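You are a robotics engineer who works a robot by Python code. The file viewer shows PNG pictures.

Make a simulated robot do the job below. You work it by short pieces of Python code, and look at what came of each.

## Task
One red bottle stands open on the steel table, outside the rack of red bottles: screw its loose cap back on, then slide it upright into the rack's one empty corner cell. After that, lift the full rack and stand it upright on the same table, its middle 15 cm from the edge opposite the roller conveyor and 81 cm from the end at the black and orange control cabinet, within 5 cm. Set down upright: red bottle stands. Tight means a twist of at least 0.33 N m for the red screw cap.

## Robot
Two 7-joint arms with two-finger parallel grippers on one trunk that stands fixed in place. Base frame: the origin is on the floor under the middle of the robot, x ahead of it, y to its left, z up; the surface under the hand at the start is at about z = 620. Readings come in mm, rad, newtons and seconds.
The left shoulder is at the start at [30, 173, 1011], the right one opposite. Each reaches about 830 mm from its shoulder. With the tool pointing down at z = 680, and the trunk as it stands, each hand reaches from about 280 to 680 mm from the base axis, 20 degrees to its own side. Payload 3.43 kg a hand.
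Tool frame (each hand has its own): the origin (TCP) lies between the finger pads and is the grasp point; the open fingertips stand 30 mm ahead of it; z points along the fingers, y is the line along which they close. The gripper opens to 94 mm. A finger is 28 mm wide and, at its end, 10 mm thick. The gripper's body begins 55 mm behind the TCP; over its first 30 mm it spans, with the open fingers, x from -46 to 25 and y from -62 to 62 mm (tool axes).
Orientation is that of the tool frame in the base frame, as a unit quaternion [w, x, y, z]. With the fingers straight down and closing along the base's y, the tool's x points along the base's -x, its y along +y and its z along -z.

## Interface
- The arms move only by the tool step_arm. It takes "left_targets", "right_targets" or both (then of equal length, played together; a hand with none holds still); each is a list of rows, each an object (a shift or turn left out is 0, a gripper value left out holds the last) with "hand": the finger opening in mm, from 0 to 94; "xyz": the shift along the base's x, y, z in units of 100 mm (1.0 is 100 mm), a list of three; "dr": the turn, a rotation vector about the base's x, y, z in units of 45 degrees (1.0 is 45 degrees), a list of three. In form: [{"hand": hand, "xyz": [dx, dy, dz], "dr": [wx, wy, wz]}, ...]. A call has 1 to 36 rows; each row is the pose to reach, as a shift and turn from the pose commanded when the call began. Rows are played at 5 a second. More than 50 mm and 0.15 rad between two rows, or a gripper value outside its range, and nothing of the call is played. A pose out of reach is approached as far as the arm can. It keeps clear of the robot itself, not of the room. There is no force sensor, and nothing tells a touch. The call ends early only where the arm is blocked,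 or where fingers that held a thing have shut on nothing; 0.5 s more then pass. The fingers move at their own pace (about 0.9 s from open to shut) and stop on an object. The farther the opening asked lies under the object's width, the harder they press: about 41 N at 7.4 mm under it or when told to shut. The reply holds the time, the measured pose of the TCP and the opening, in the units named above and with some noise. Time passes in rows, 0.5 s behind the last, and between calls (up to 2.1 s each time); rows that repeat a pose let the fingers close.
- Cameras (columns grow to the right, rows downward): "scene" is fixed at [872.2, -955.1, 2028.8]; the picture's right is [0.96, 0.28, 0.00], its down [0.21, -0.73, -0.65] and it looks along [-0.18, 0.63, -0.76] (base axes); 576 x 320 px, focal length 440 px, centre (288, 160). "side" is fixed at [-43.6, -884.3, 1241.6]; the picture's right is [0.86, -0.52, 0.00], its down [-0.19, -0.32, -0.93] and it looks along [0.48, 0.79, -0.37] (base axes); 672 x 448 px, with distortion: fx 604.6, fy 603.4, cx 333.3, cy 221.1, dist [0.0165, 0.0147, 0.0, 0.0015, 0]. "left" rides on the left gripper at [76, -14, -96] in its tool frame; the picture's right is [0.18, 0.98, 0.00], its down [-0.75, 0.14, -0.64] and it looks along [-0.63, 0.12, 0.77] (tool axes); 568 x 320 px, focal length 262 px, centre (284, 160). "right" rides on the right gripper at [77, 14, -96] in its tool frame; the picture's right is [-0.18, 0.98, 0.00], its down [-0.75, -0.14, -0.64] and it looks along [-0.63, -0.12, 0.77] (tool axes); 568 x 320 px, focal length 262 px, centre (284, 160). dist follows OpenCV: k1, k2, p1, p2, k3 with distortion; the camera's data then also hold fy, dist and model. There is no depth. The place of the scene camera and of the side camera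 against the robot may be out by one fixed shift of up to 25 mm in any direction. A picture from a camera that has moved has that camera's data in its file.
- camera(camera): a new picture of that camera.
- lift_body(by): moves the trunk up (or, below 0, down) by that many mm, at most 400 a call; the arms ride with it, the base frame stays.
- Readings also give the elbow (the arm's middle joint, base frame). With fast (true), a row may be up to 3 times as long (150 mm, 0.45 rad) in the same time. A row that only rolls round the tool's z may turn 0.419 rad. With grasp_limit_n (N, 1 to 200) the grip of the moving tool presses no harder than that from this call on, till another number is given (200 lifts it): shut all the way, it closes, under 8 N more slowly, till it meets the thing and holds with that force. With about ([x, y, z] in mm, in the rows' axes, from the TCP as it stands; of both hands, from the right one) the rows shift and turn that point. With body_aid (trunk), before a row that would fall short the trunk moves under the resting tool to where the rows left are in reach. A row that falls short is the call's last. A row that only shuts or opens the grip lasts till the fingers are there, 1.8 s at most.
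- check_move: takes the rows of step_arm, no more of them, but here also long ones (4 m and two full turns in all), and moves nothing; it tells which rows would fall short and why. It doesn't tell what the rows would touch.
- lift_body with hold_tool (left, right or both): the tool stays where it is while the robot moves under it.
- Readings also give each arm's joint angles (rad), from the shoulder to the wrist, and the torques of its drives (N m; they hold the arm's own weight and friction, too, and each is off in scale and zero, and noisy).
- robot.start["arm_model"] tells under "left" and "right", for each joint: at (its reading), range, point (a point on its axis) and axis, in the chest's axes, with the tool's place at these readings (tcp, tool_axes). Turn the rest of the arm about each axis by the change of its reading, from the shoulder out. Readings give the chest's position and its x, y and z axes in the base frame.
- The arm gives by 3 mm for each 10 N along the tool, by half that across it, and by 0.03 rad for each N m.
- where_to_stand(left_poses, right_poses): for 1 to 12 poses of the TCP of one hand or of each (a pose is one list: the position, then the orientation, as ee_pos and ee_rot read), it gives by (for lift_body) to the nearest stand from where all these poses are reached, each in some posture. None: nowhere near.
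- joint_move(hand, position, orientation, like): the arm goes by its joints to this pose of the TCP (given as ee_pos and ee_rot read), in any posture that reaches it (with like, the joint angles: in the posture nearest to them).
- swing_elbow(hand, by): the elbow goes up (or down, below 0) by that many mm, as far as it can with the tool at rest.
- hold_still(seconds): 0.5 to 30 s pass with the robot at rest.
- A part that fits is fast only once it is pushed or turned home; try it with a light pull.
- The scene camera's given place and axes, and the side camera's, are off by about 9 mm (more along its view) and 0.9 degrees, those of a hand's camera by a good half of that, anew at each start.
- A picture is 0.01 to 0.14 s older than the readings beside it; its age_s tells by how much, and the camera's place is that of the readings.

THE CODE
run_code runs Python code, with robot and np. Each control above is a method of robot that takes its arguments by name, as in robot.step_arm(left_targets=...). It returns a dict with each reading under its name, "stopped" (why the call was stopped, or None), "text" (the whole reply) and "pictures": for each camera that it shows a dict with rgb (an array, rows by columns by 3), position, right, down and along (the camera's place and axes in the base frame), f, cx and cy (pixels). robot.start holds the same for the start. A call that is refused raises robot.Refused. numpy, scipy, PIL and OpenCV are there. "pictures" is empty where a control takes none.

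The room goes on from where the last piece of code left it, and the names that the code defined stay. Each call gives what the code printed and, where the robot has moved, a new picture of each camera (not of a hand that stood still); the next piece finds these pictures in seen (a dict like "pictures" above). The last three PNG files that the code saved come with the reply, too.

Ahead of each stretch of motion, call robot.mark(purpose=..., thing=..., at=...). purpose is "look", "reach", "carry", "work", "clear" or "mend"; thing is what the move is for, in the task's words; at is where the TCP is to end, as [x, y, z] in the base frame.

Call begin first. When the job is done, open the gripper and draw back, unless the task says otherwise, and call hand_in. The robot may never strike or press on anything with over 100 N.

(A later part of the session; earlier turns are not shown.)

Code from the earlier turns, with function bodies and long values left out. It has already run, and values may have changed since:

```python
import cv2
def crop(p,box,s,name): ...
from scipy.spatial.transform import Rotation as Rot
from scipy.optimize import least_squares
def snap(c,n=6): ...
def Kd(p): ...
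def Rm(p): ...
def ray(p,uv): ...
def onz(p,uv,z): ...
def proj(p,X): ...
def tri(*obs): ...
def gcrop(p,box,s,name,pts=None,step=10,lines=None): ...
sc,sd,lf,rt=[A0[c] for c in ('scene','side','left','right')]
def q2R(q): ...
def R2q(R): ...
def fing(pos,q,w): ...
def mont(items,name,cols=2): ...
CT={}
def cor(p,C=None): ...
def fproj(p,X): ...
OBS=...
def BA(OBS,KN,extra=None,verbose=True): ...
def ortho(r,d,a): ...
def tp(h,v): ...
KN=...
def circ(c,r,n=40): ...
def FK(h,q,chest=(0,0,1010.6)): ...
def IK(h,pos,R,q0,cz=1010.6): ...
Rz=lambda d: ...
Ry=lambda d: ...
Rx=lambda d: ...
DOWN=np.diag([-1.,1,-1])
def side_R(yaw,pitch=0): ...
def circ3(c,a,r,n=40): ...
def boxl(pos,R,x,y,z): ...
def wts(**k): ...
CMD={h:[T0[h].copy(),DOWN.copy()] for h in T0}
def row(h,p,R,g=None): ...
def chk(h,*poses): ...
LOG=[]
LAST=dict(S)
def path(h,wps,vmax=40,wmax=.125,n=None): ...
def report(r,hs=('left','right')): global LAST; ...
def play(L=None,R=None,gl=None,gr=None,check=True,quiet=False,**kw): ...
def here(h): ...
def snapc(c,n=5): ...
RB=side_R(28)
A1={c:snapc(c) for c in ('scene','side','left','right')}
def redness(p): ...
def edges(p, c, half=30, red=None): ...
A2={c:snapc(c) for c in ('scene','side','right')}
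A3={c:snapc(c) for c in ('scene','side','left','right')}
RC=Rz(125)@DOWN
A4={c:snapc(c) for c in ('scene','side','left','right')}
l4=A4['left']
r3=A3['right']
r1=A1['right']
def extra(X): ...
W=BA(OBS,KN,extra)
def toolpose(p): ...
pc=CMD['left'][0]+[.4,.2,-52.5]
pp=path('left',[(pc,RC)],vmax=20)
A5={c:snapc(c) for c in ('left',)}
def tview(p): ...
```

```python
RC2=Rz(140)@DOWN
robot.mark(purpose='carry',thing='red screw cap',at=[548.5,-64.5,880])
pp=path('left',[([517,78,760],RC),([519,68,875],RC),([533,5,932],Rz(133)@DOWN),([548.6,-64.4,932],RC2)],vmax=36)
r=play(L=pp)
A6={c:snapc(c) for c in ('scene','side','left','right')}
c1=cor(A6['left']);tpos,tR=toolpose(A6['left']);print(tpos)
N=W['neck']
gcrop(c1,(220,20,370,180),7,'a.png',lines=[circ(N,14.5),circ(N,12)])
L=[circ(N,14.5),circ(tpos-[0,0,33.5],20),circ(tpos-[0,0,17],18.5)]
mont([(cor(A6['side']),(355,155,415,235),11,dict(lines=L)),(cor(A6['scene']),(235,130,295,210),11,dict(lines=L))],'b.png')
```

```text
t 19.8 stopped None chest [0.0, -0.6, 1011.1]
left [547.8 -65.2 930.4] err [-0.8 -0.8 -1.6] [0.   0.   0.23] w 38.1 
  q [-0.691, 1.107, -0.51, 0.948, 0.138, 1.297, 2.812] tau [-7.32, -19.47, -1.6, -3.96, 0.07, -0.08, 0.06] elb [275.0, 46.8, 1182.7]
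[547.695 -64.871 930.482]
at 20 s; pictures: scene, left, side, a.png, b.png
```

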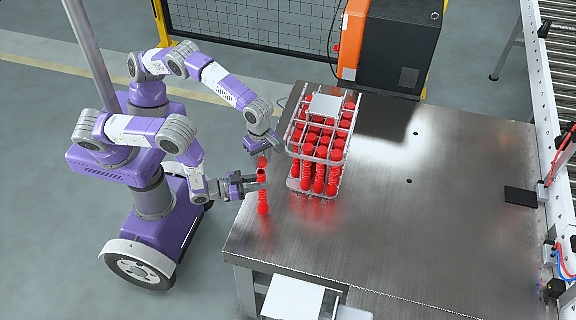

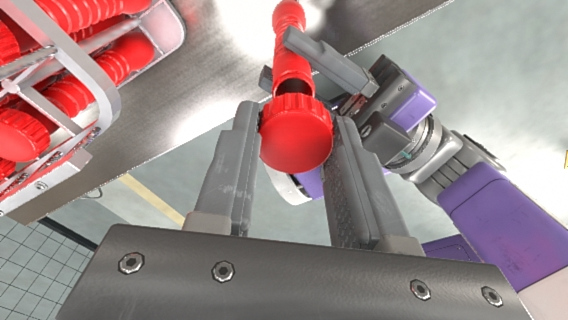

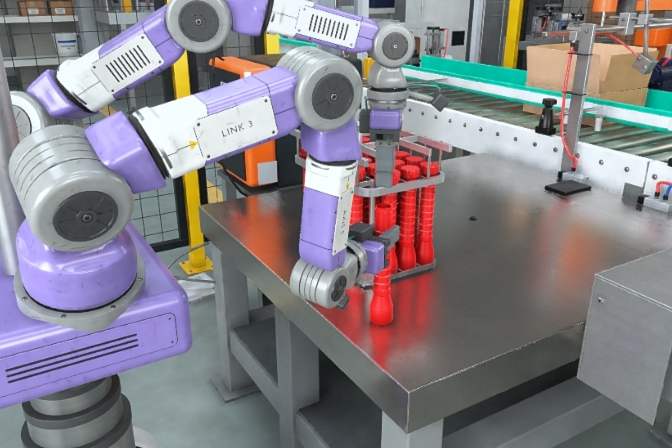

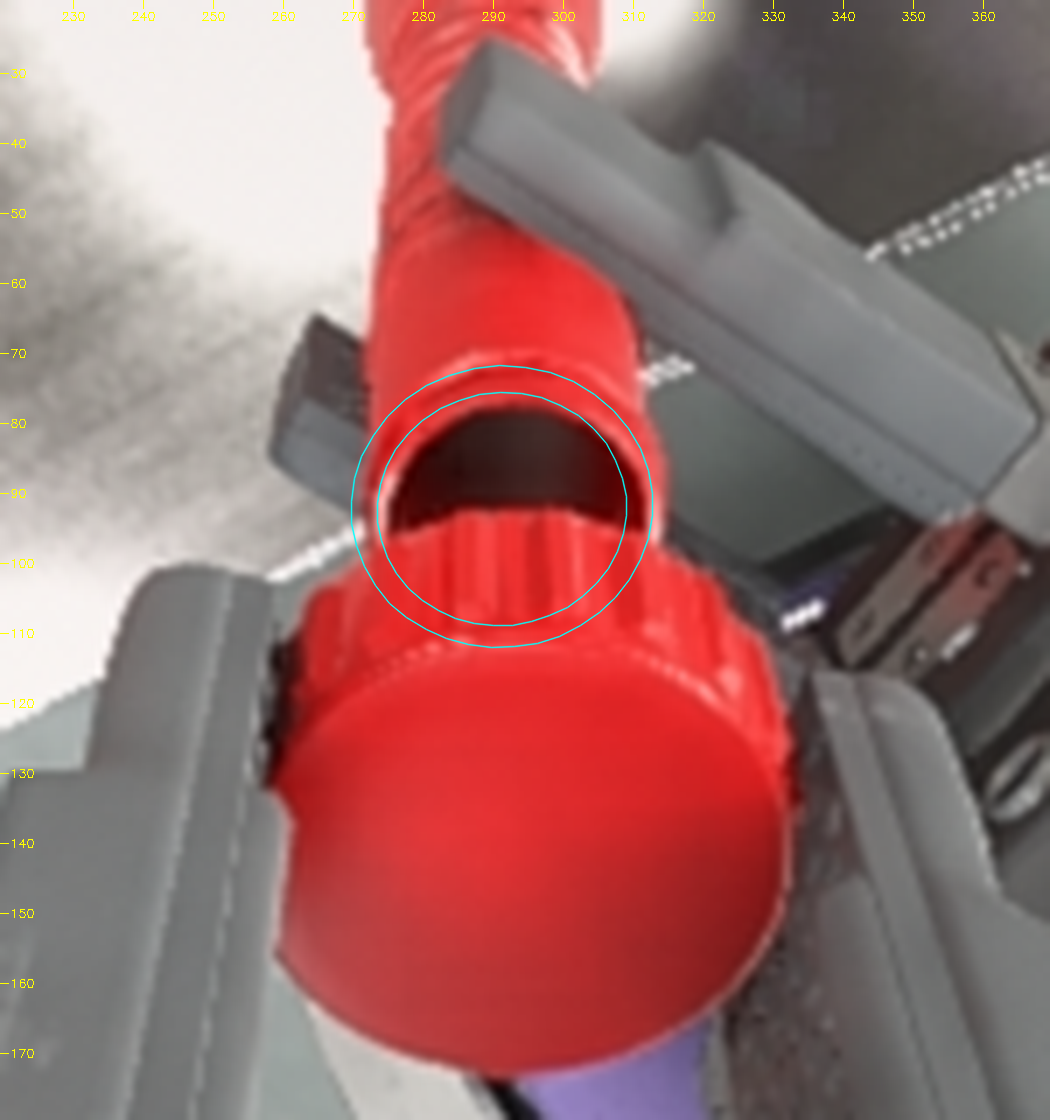

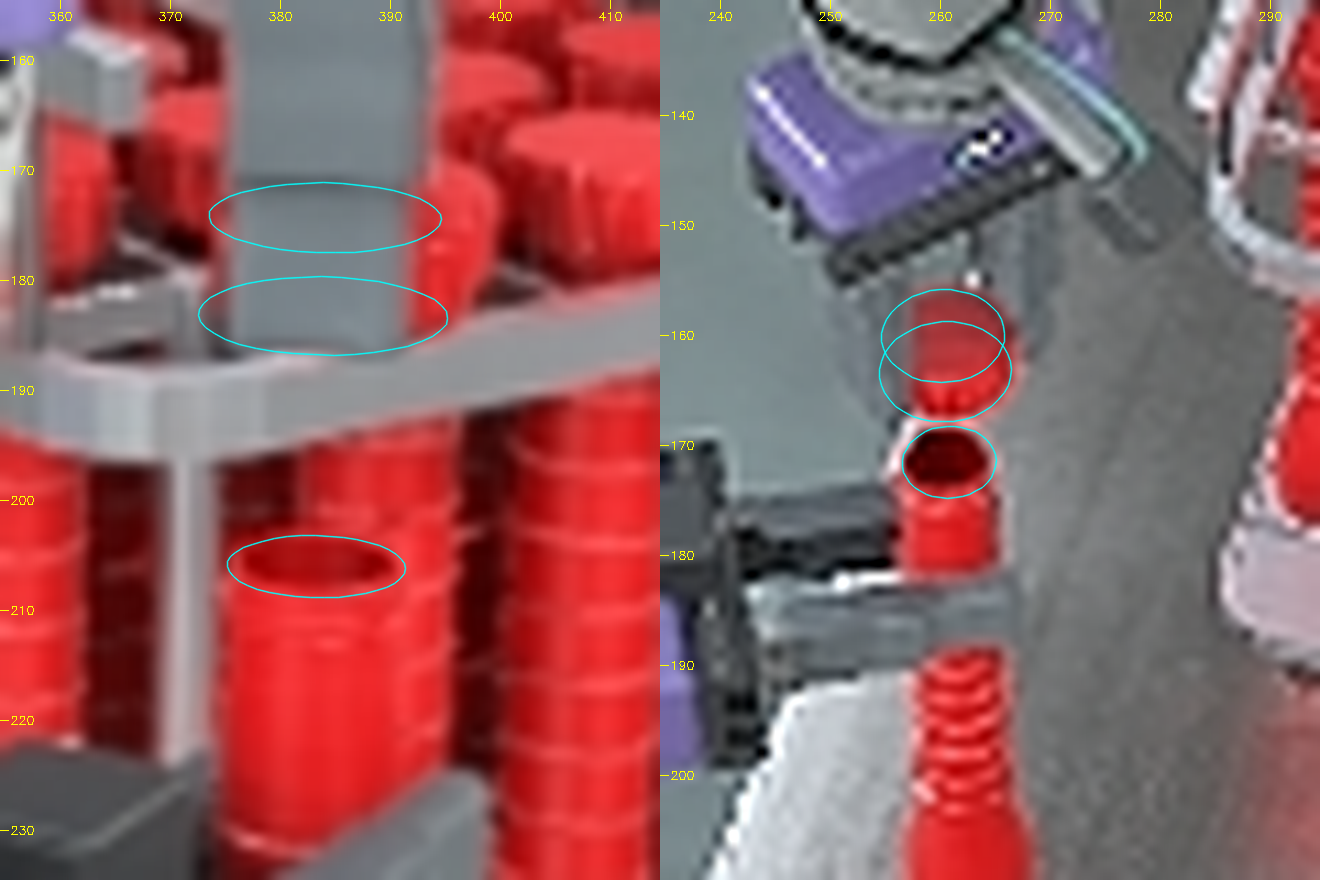

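```python
p0=CMD['left'][0].copy();ps=p0+[-1.8,.5,0];ps[2]=876
robot.mark(purpose='carry',thing='red screw cap',at=ps.tolist())
pp=[(np.array([*(p0[:2]+(ps[:2]-p0[:2])*f),z]),RC2) for f,z in ((.3,925),(.7,912),(1,900),(1,891),(1,885),(1,880),(1,876))]
r=play(L=pp)
A7={c:snapc(c) for c in ('scene','side','left','right')}
print(toolpose(A7['left'])[0],toolpose(A7['right'])[0],r['right_joint torques'])
mont([(tview(A7['left']),(220,20,370,180),5,dict(lines=[circ([0,0,17],18.5),circ([0,0,33.5],19.5)])),(cor(A7['right']),(230,100,380,260),5)],'a.png')
print(tri((cor(sc),(307.5,146.7)),(cor(sd),(389.8,171))),tri((cor(sc),(336,152.3)),(cor(sd),(428.8,163.5))))
```

```text
t 21.5 stopped None chest [-0.4, -0.6, 1011.2]
left [548.4 -64.  884.1] err [ 1.6 -0.1  8.1] [-0.4  -0.1   0.01] w 37.8 
  q [-0.675, 1.145, -0.499, 1.025, 0.152, 1.176, 2.796] tau [-3.76, -9.49, -0.7, -0.56, -0.1, -0.29, 0.1] elb [277.6, 43.3, 1170.2]
[547.792 -64.216 884.439] [534.5   -71.933 800.247] [-8.01, -21.4, 1.07, -2.91, -0.59, -3.28, -0.03]
(array([672.874,  88.472, 857.941]), [array([-0. , -0.2]), array([0.2, 0.2])]) (array([776.828,  89.602, 857.859]), [array([0., 0.]), array([-0., -0.])])
at 22 s; pictures: scene, right, left, side, a.png
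```

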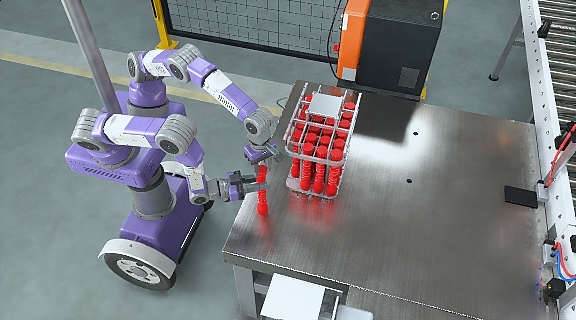

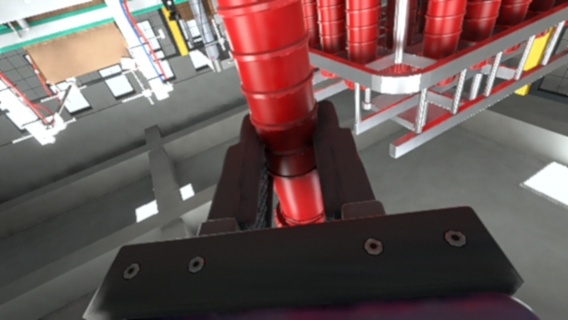

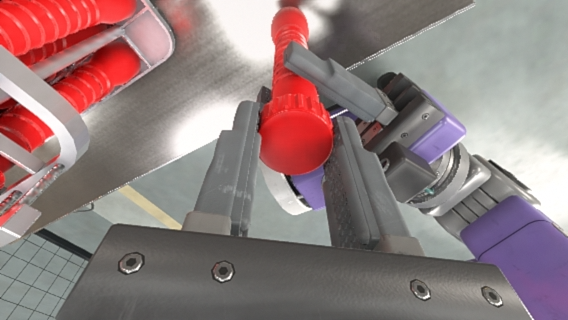

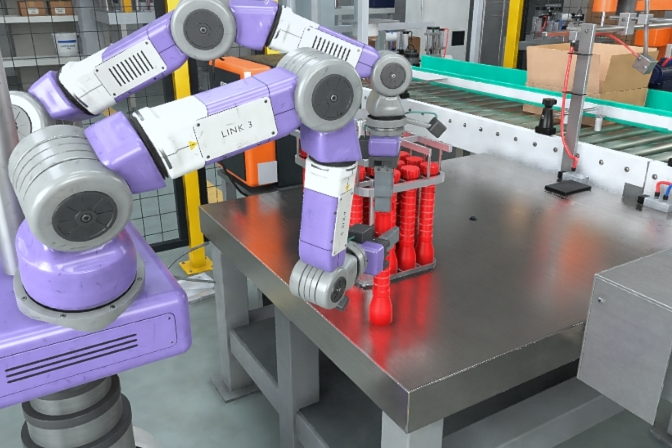

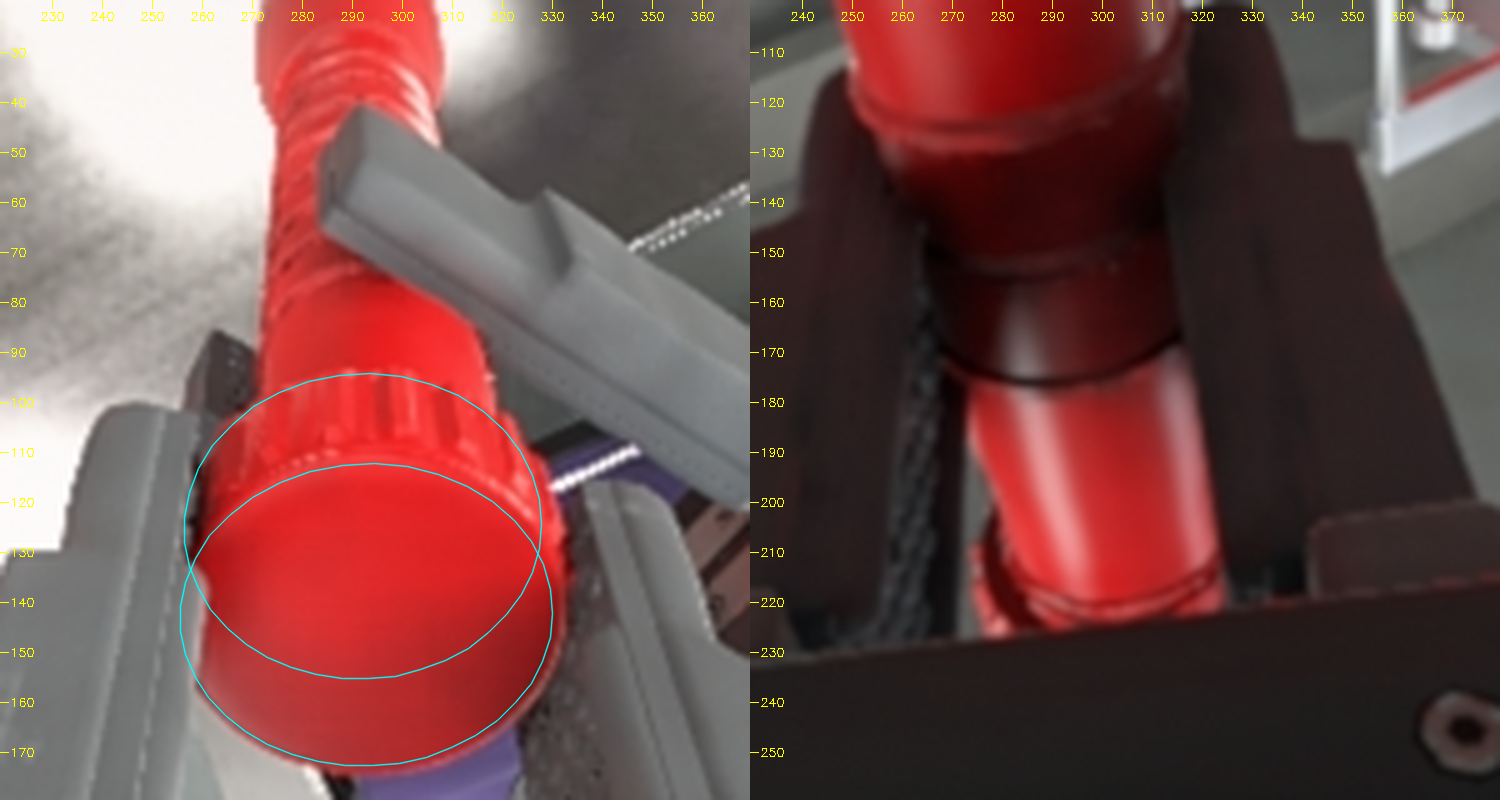

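```python
def gam(p,g=.6):
    q=dict(p);q['rgb']=(255*(p['rgb']/255.)**g).astype(np.uint8);return q
R7=snapc('right',12)
def cx_(x,y,z,r): return circ3(np.array([x,y,z]),np.array([1.,0,0]),r)
mont([(gam(tview(A6['right'])),(255,175,345,240),8),(gam(tview(R7)),(255,175,345,240),8),
      (gam(tview(A6['right'])),(255,175,345,240),8,dict(lines=[cx_(-51,0,13,13.5)])),(gam(tview(R7)),(255,175,345,240),8,dict(lines=[cx_(-51,0,13,20),cx_(-51,0,13,15)]))],'a.png')
tpos,tR=toolpose(A7['left']);rpos,rR=toolpose(A7['right']);print(Rot.from_matrix(rR@RB.T).as_rotvec(degrees=True),Rot.from_matrix(tR@RC2.T).as_rotvec(degrees=True),LAST['right_ee_pos'],LOG[-2]['right_ee_pos'],toolpose(A6['right'])[0])
L=[circ(tpos-[0,0,33.5],20),circ(tpos-[0,0,17],18.5),circ([547,-65,808],16)]
mont([(cor(A7['side']),(355,175,415,245),11,dict(lines=L)),(cor(A7['scene']),(235,145,295,215),11,dict(lines=L))],'b.png')
gcrop(cor(A1['right']),(270,120,330,170),18,'c.png')
```

```text
[-0.026  0.148  0.002] [-0.259  0.086  0.013] [535.5, -71.8, 800.5] [537.2, -71.3, 802.6] [537.233 -72.278 803.073]
at 22 s; pictures: a.png, b.png, c.png
```

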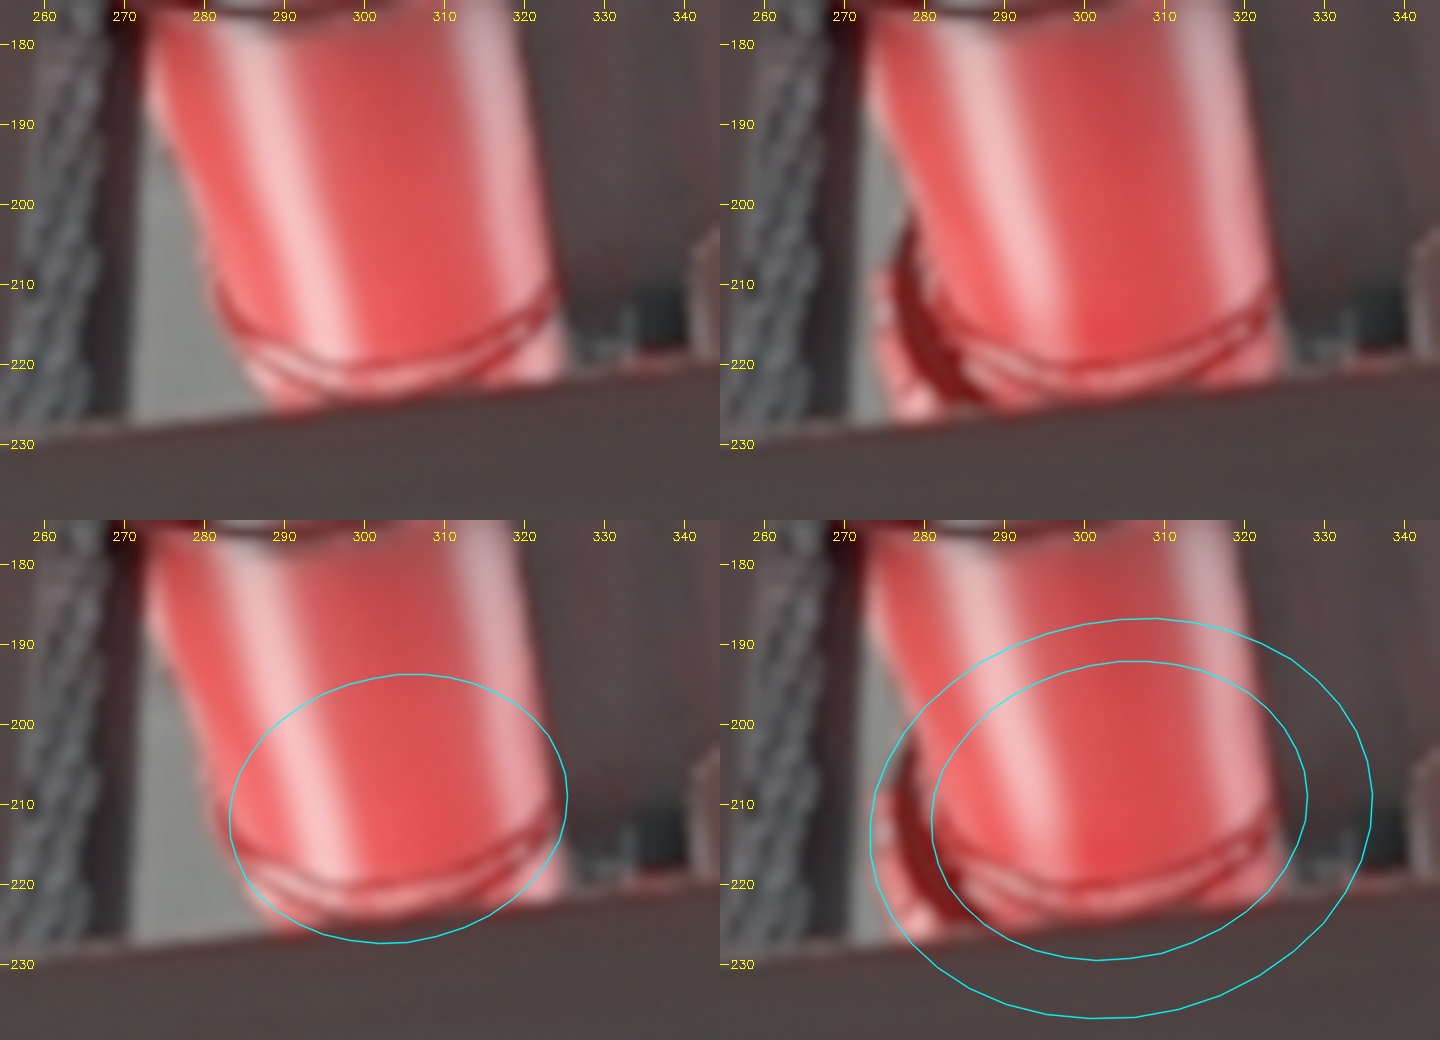

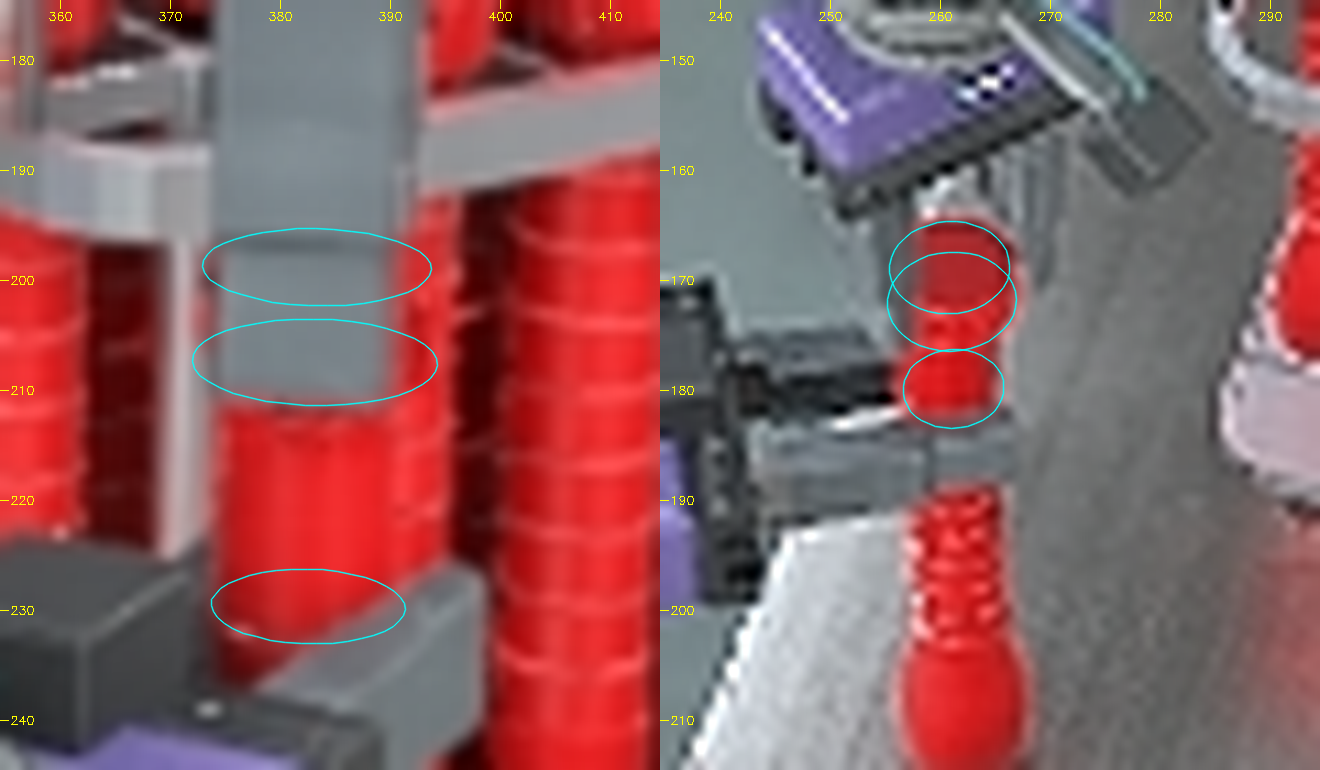

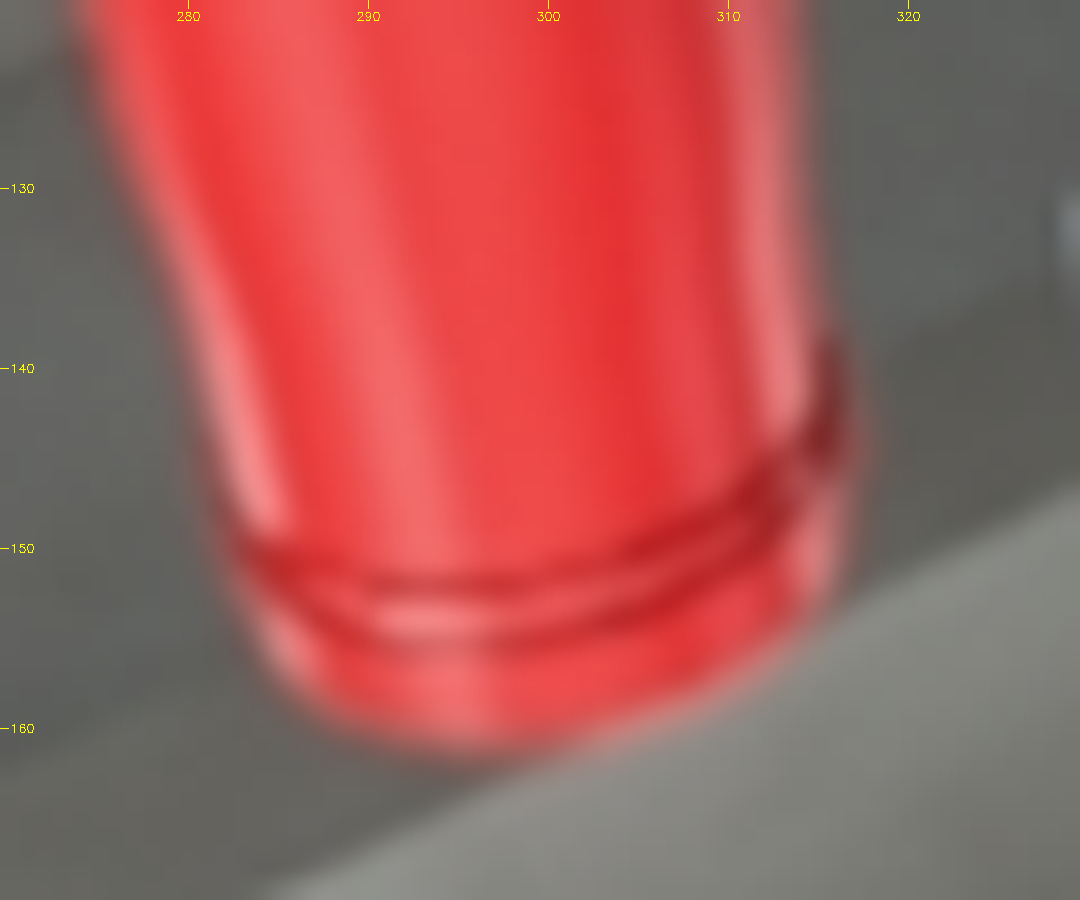

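```python
def reg(a,b,box):
    A=cv2.cvtColor(a['rgb'],cv2.COLOR_RGB2GRAY).astype(np.float32);B=cv2.cvtColor(b['rgb'],cv2.COLOR_RGB2GRAY).astype(np.float32)
    T=A[box[1]:box[3],box[0]:box[2]];M=np.array([[1,0,box[0]],[0,1,box[1]]],np.float32)
    cc,M=cv2.findTransformECC(T,B,M,cv2.MOTION_TRANSLATION,(3,100,1e-6),None,1);return (M[:,2]-box[:2]).round(2),round(cc,3)
print('side rgrip',reg(A6['side'],A7['side'],(355,238,385,272)),'scene',reg(A6['scene'],A7['scene'],(228,175,245,197)),'wrist',reg(A6['side'],A7['side'],(300,265,345,305)))
print('right cam rack',reg(A3['right'],A7['right'],(370,60,440,160)))
for nm,Ak,uvs in (('A6',A6,[(282.5,41.5),(258,84)]),('A7',A7,[(283.5,63)])):
    c=cor(Ak['left']);tp_,tR=toolpose(Ak['left']);rp,rR=toolpose(Ak['right'])
    for uv in uvs:
        X=onz(c,uv,rp[2]+13.5);print(nm,X,X-(tp_+tR@[0,0,33.5]),rR.T@(X-rp))
mont([(gam(tview(A6['left']),1.5),(250,10,340,120),8),(gam(tview(A7['left']),1.5),(250,20,340,130),8)],'a.png')
```

```text
side rgrip (array([-0.32,  1.06]), 0.959) scene (array([-0.1 ,  0.41]), 0.921) wrist (array([-0.32,  0.79]), 0.984)
right cam rack (array([-0.37,  1.82]), 0.971)
A6 [570.099 -70.988 816.573] [ 22.455  -6.181 -80.408] [-13.453 -14.348  29.62 ]
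A6 [551.573 -37.714 816.573] [  3.929  27.093 -80.408] [-13.433  23.731  28.966]
A7 [569.276 -71.334 813.747] [ 21.533  -6.969 -37.196] [-13.59  -15.786  30.951]
at 22 s; pictures: a.png
```

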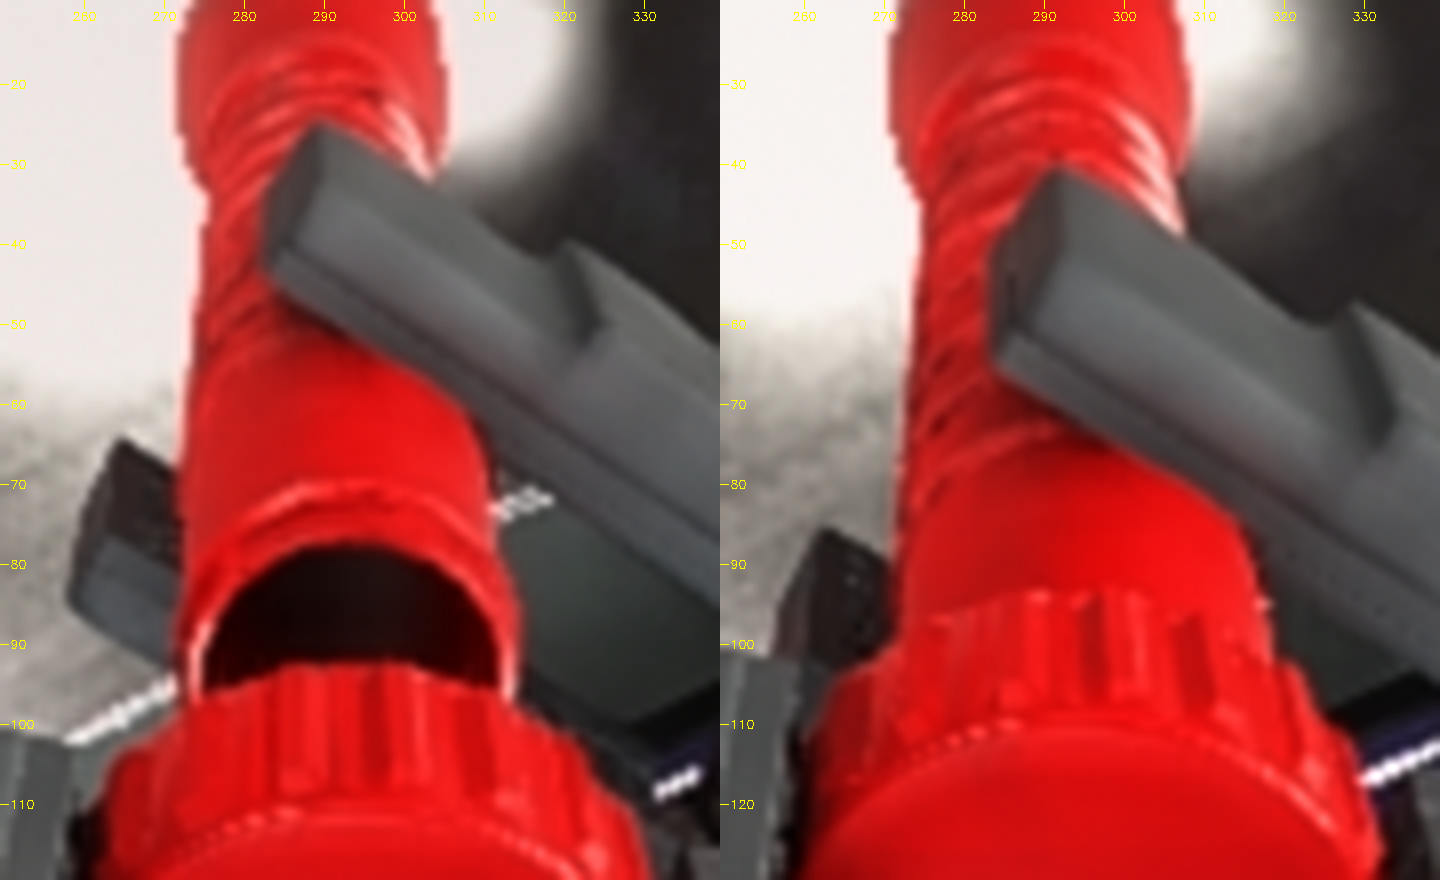

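```python
YAW=140.
def turn(deg,d=(0,0,0),per=15,**kw):
    global YAW
    n=int(np.ceil(abs(deg)/per));p0=CMD['left'][0].copy()
    pp=[(p0+np.array(d)*(i+1)/n,Rz(YAW+deg*(i+1)/n)@DOWN) for i in range(n)]
    YAW+=deg
    r=play(L=pp,**kw);print(' yaw',YAW,'R',r['right_ee_pos'],r['right_joint torques'])
    return r
robot.mark(purpose='work',thing='red screw cap',at=[546,-64,874])
r=turn(-40,(-1.2,-.3,4),per=10)
A8={c:snapc(c,8) for c in ('side','left','right')}
print(toolpose(A8['left'])[0],toolpose(A8['right'])[0])
def capview(Ak): mont([(gam(tview(Ak['left']),1.3),(220,20,370,180),5,dict(lines=[circ([0,0,17],18.5),circ([0,0,33.5],19.5)])),(gam(tview(Ak['right'])),(255,150,345,240),8)],'a.png')
capview(A8)
```

```text
t 22.9 stopped None chest [-0.1, -0.7, 1011.1]
left [546.8 -64.2 878.8] err [ 1.2  0.  -1.2] [-0.32 -0.03 -0.02] w 37.8 
  q [-0.616, 1.119, -0.36, 1.045, 0.01, 1.154, 2.171] tau [-8.37, -19.06, -0.95, -4.35, -0.06, 0.05, 0.08] elb [285.4, 55.0, 1172.7]
 yaw 100.0 R [536.6, -71.3, 805.1] [-5.15, -15.99, -0.27, -0.97, -0.09, -1.21, -0.01]
[546.813 -63.949 879.654] [536.137 -71.014 805.01 ]
at 23 s; pictures: scene, right, left, side, a.png
```

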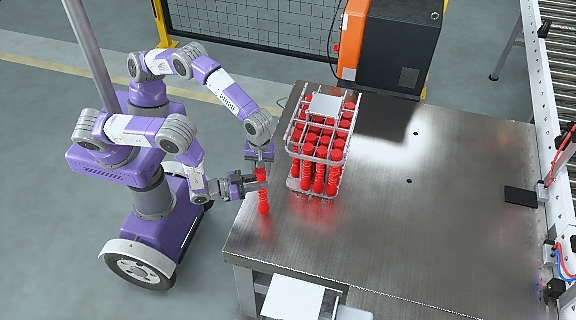

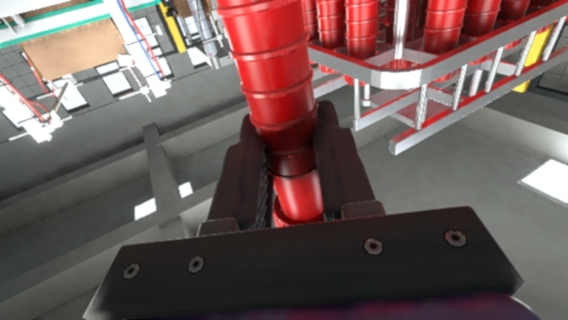

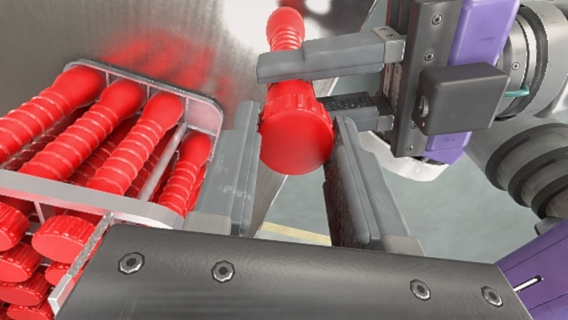

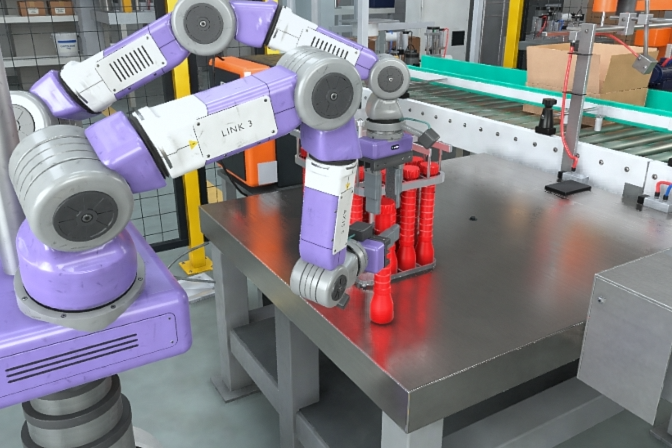

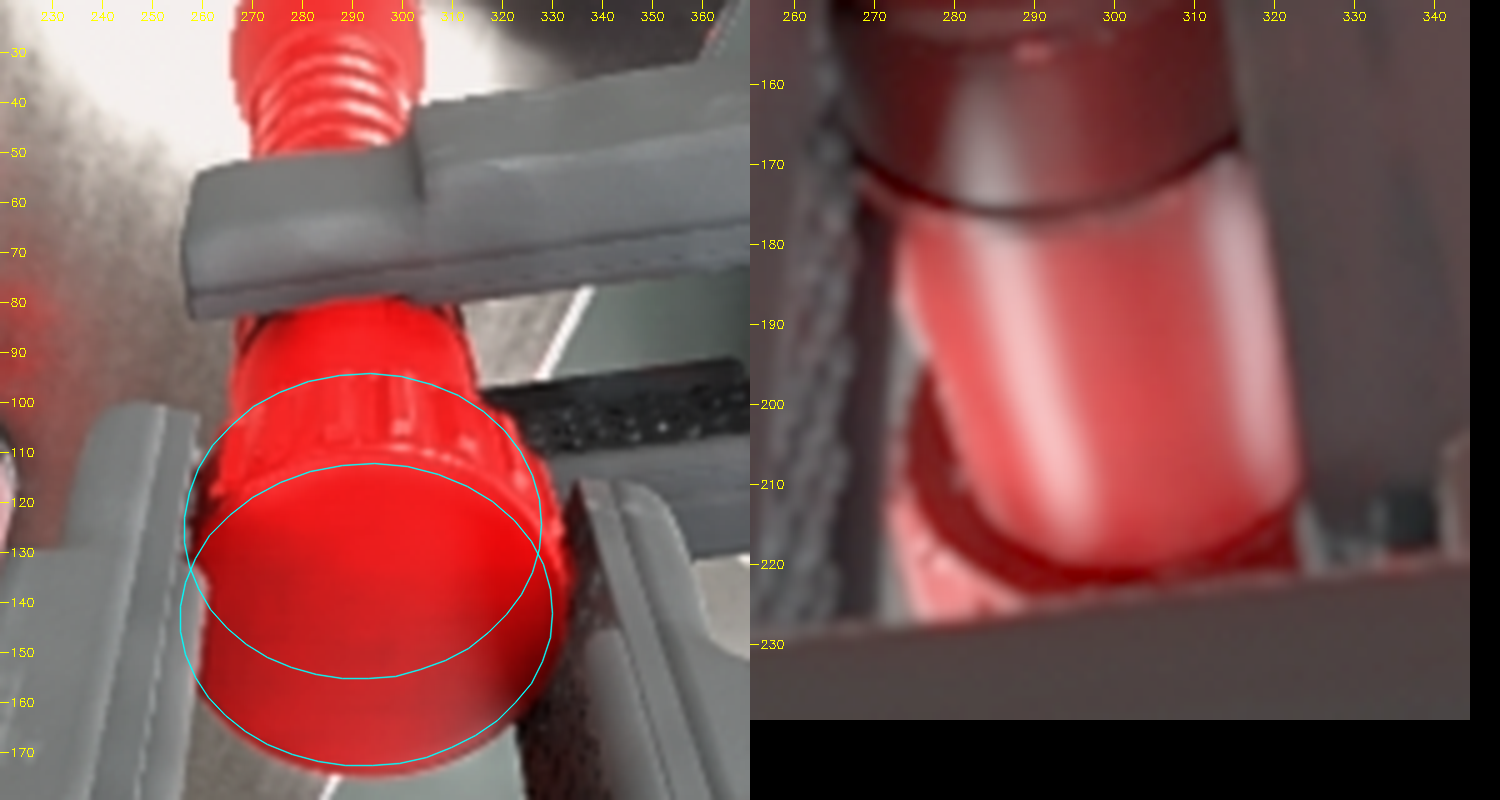

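```python
r=turn(-170,(0,0,-4.5),per=17)
A9={c:snapc(c,4) for c in ('left','right')}
print(toolpose(A9['left'])[0],toolpose(A9['right'])[0]);capview(A9)
```

```text
t 25.3 stopped None chest [0.0, -0.5, 1010.8]
left [545.9 -65.8 877.1] err [ 0.3 -1.6  1.6] [-0.41  0.01 -0.05] w 38.1 
  q [-0.332, 1.107, 0.243, 1.049, -0.56, 1.222, -0.51] tau [-4.77, -19.0, 1.17, -3.55, -1.03, 0.59, 0.06] elb [315.8, 111.6, 1155.7]
 yaw -70.0 R [536.8, -69.7, 802.3] [-4.46, -17.79, -1.15, -1.45, 0.56, -1.7, 0.13]
[545.405 -65.3   877.646] [537.558 -70.254 801.931]
at 25 s; pictures: scene, right, left, side, a.png
```

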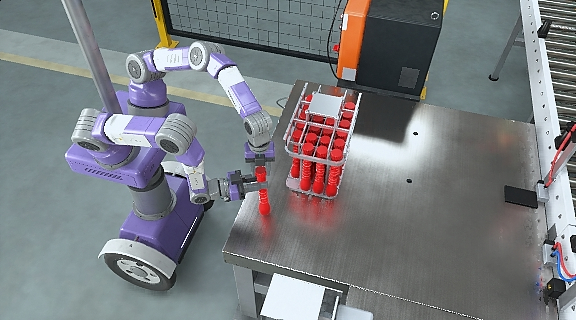

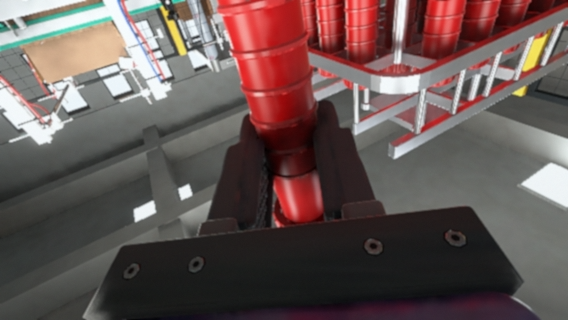

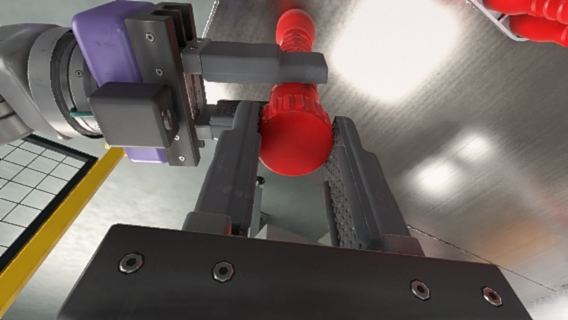

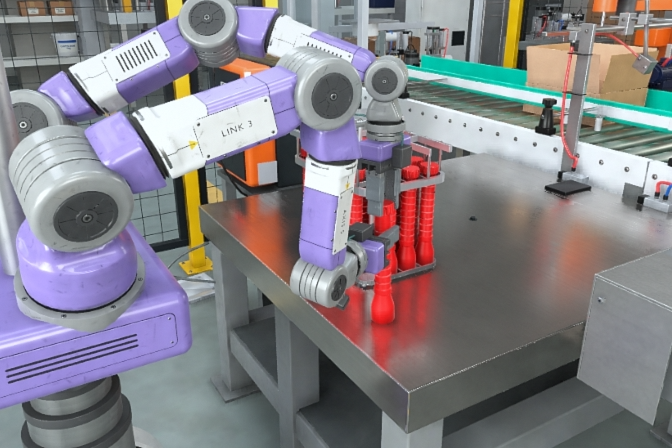

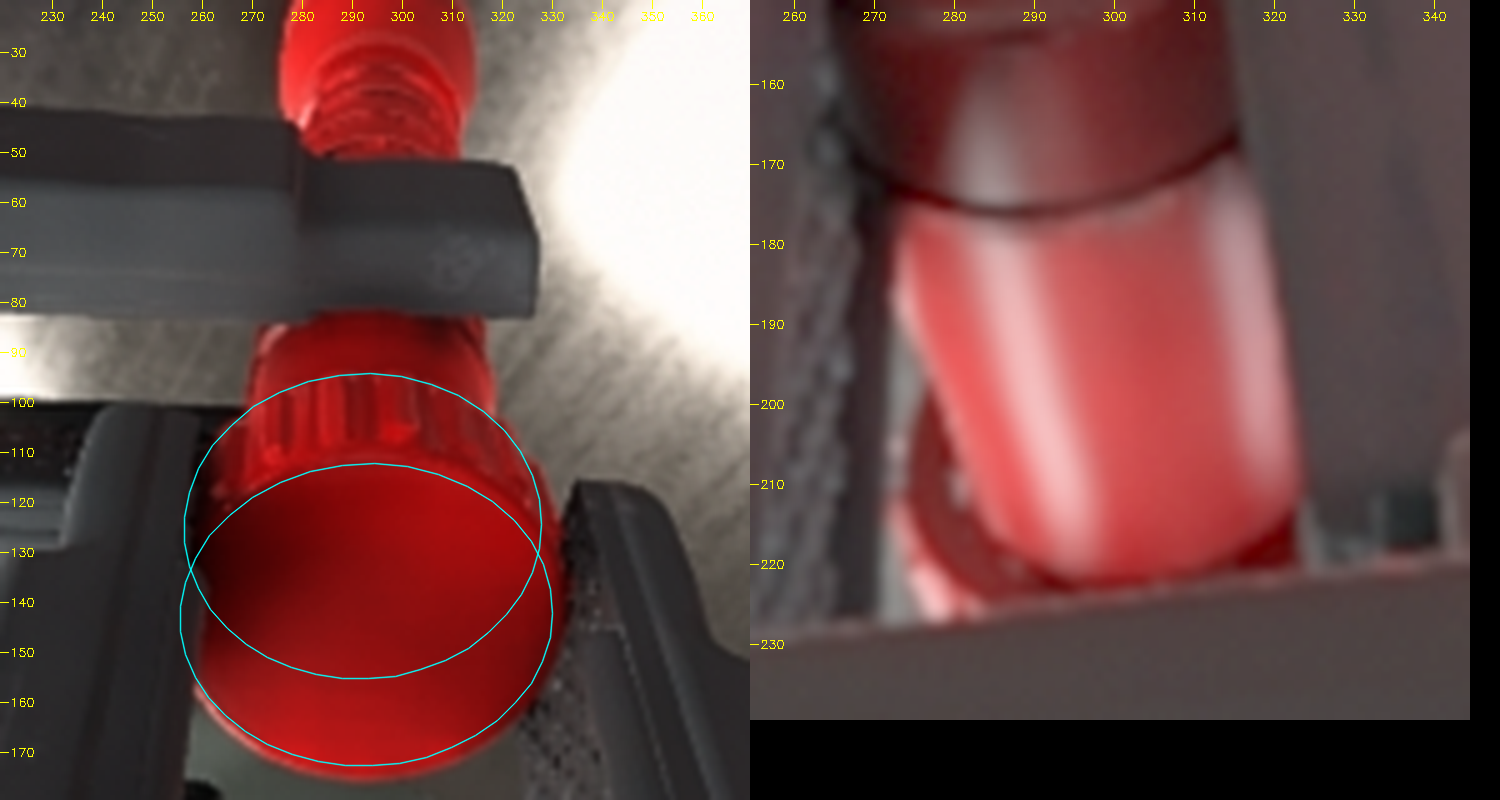

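```python
def capfit(p,name=None,x0=(0.5,1,17,0,0)):
    c=tview(p);red=redness(p)
    return c
items=[]
for Ak in (A6,A7,A8,A9):
    q=tview(Ak['left']);im=q['rgb'].astype(float)
    q['rgb']=np.clip(np.dstack([im[...,0],im[...,1]*2.2,im[...,2]*2.2]),0,255).astype(np.uint8)
    items.append((q,(250,85,340,182),7))
mont(items,'a.png')
```

```text
at 25 s; pictures: a.png
```

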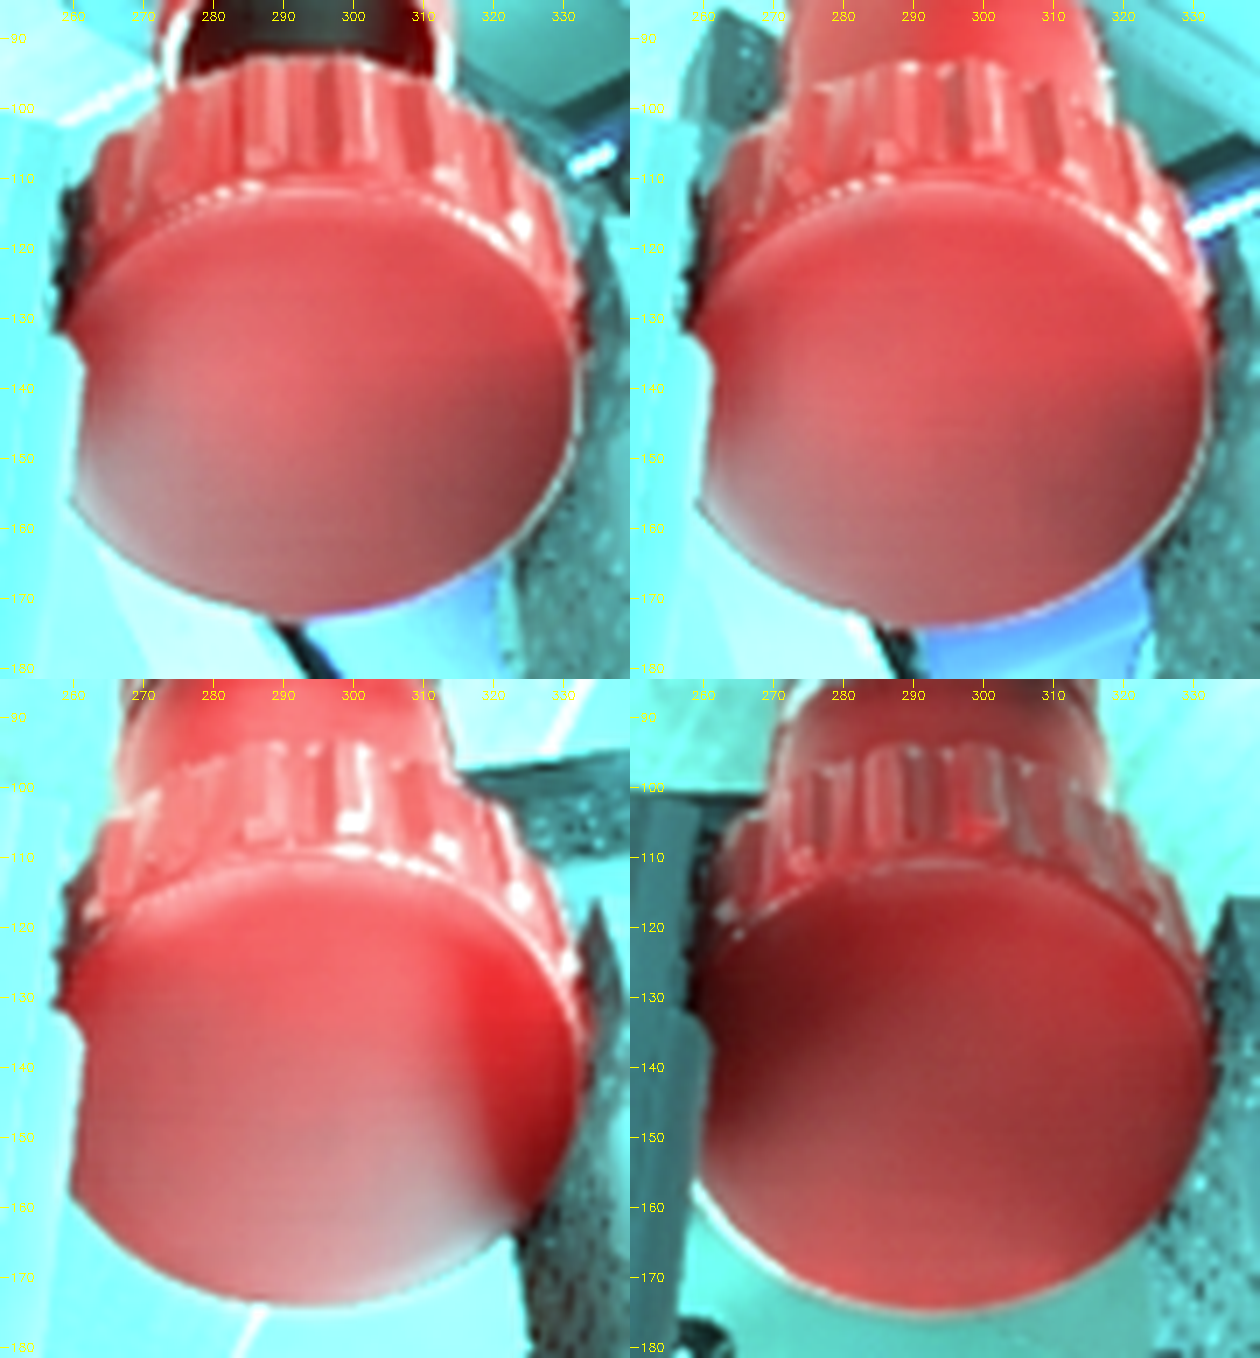

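```python
cl=cor(CT['left'])
def cv_(x,z,t,r=18.7,h=17,rb=19.8):
    R=Ry(t);c=np.array([x,1,z])
    return np.array([fproj(cl,c+R@np.array(v))[1] for v in ([rb,0,h],[r,0,0],[-r,0,0])])
s=least_squares(lambda a:cv_(a[0],17,0,a[1],a[2])-[92.3,111.3,173.3],[0,18.7,17]);print(s.x);_,r_,h_=s.x
for o in ([93.2,110.2,174.2],[93.5,108.5,174.3],[93.7,110,175.3]):
    s=least_squares(lambda a:np.r_[cv_(*a,r_,h_)-o,(a[1]-17)*.3],[0,17,0]);print(s.x,s.fun)
def wrench(h,rd,base):
    q=rd[h+'_joint angles'];p,R,pt,ax=FK(h,q);J=np.vstack([np.cross(ax,(p-pt)/1000).T,ax.T])
    return J
B9={c:snapc(c,6) for c in ('side','scene')}
L=[circ([546,-65,z],r) for z,r in((640,23),(808,16),(860,19))]
mont([(cor(A6['side']),(355,180,415,335),7,dict(lines=L)),(cor(B9['side']),(355,180,415,335),7,dict(lines=L)),(cor(B9['scene']),(245,150,280,225),12,dict(lines=L))],'a.png',cols=3)
mont([(gam(tview(A6['right'])),(200,0,345,240),4),(gam(tview(A9['right'])),(200,0,345,240),4)],'b.png')
```

```text
[ 0.221 19.274 18.679]
[ 0.099 17.31  -2.87 ] [-0.043  0.009  0.043  0.093]
[ 0.252 17.845 -5.591] [-0.11   0.017  0.121  0.253]
[ 0.336 16.679 -4.238] [ 0.042 -0.008 -0.045 -0.096]
at 25 s; pictures: a.png, b.png
```

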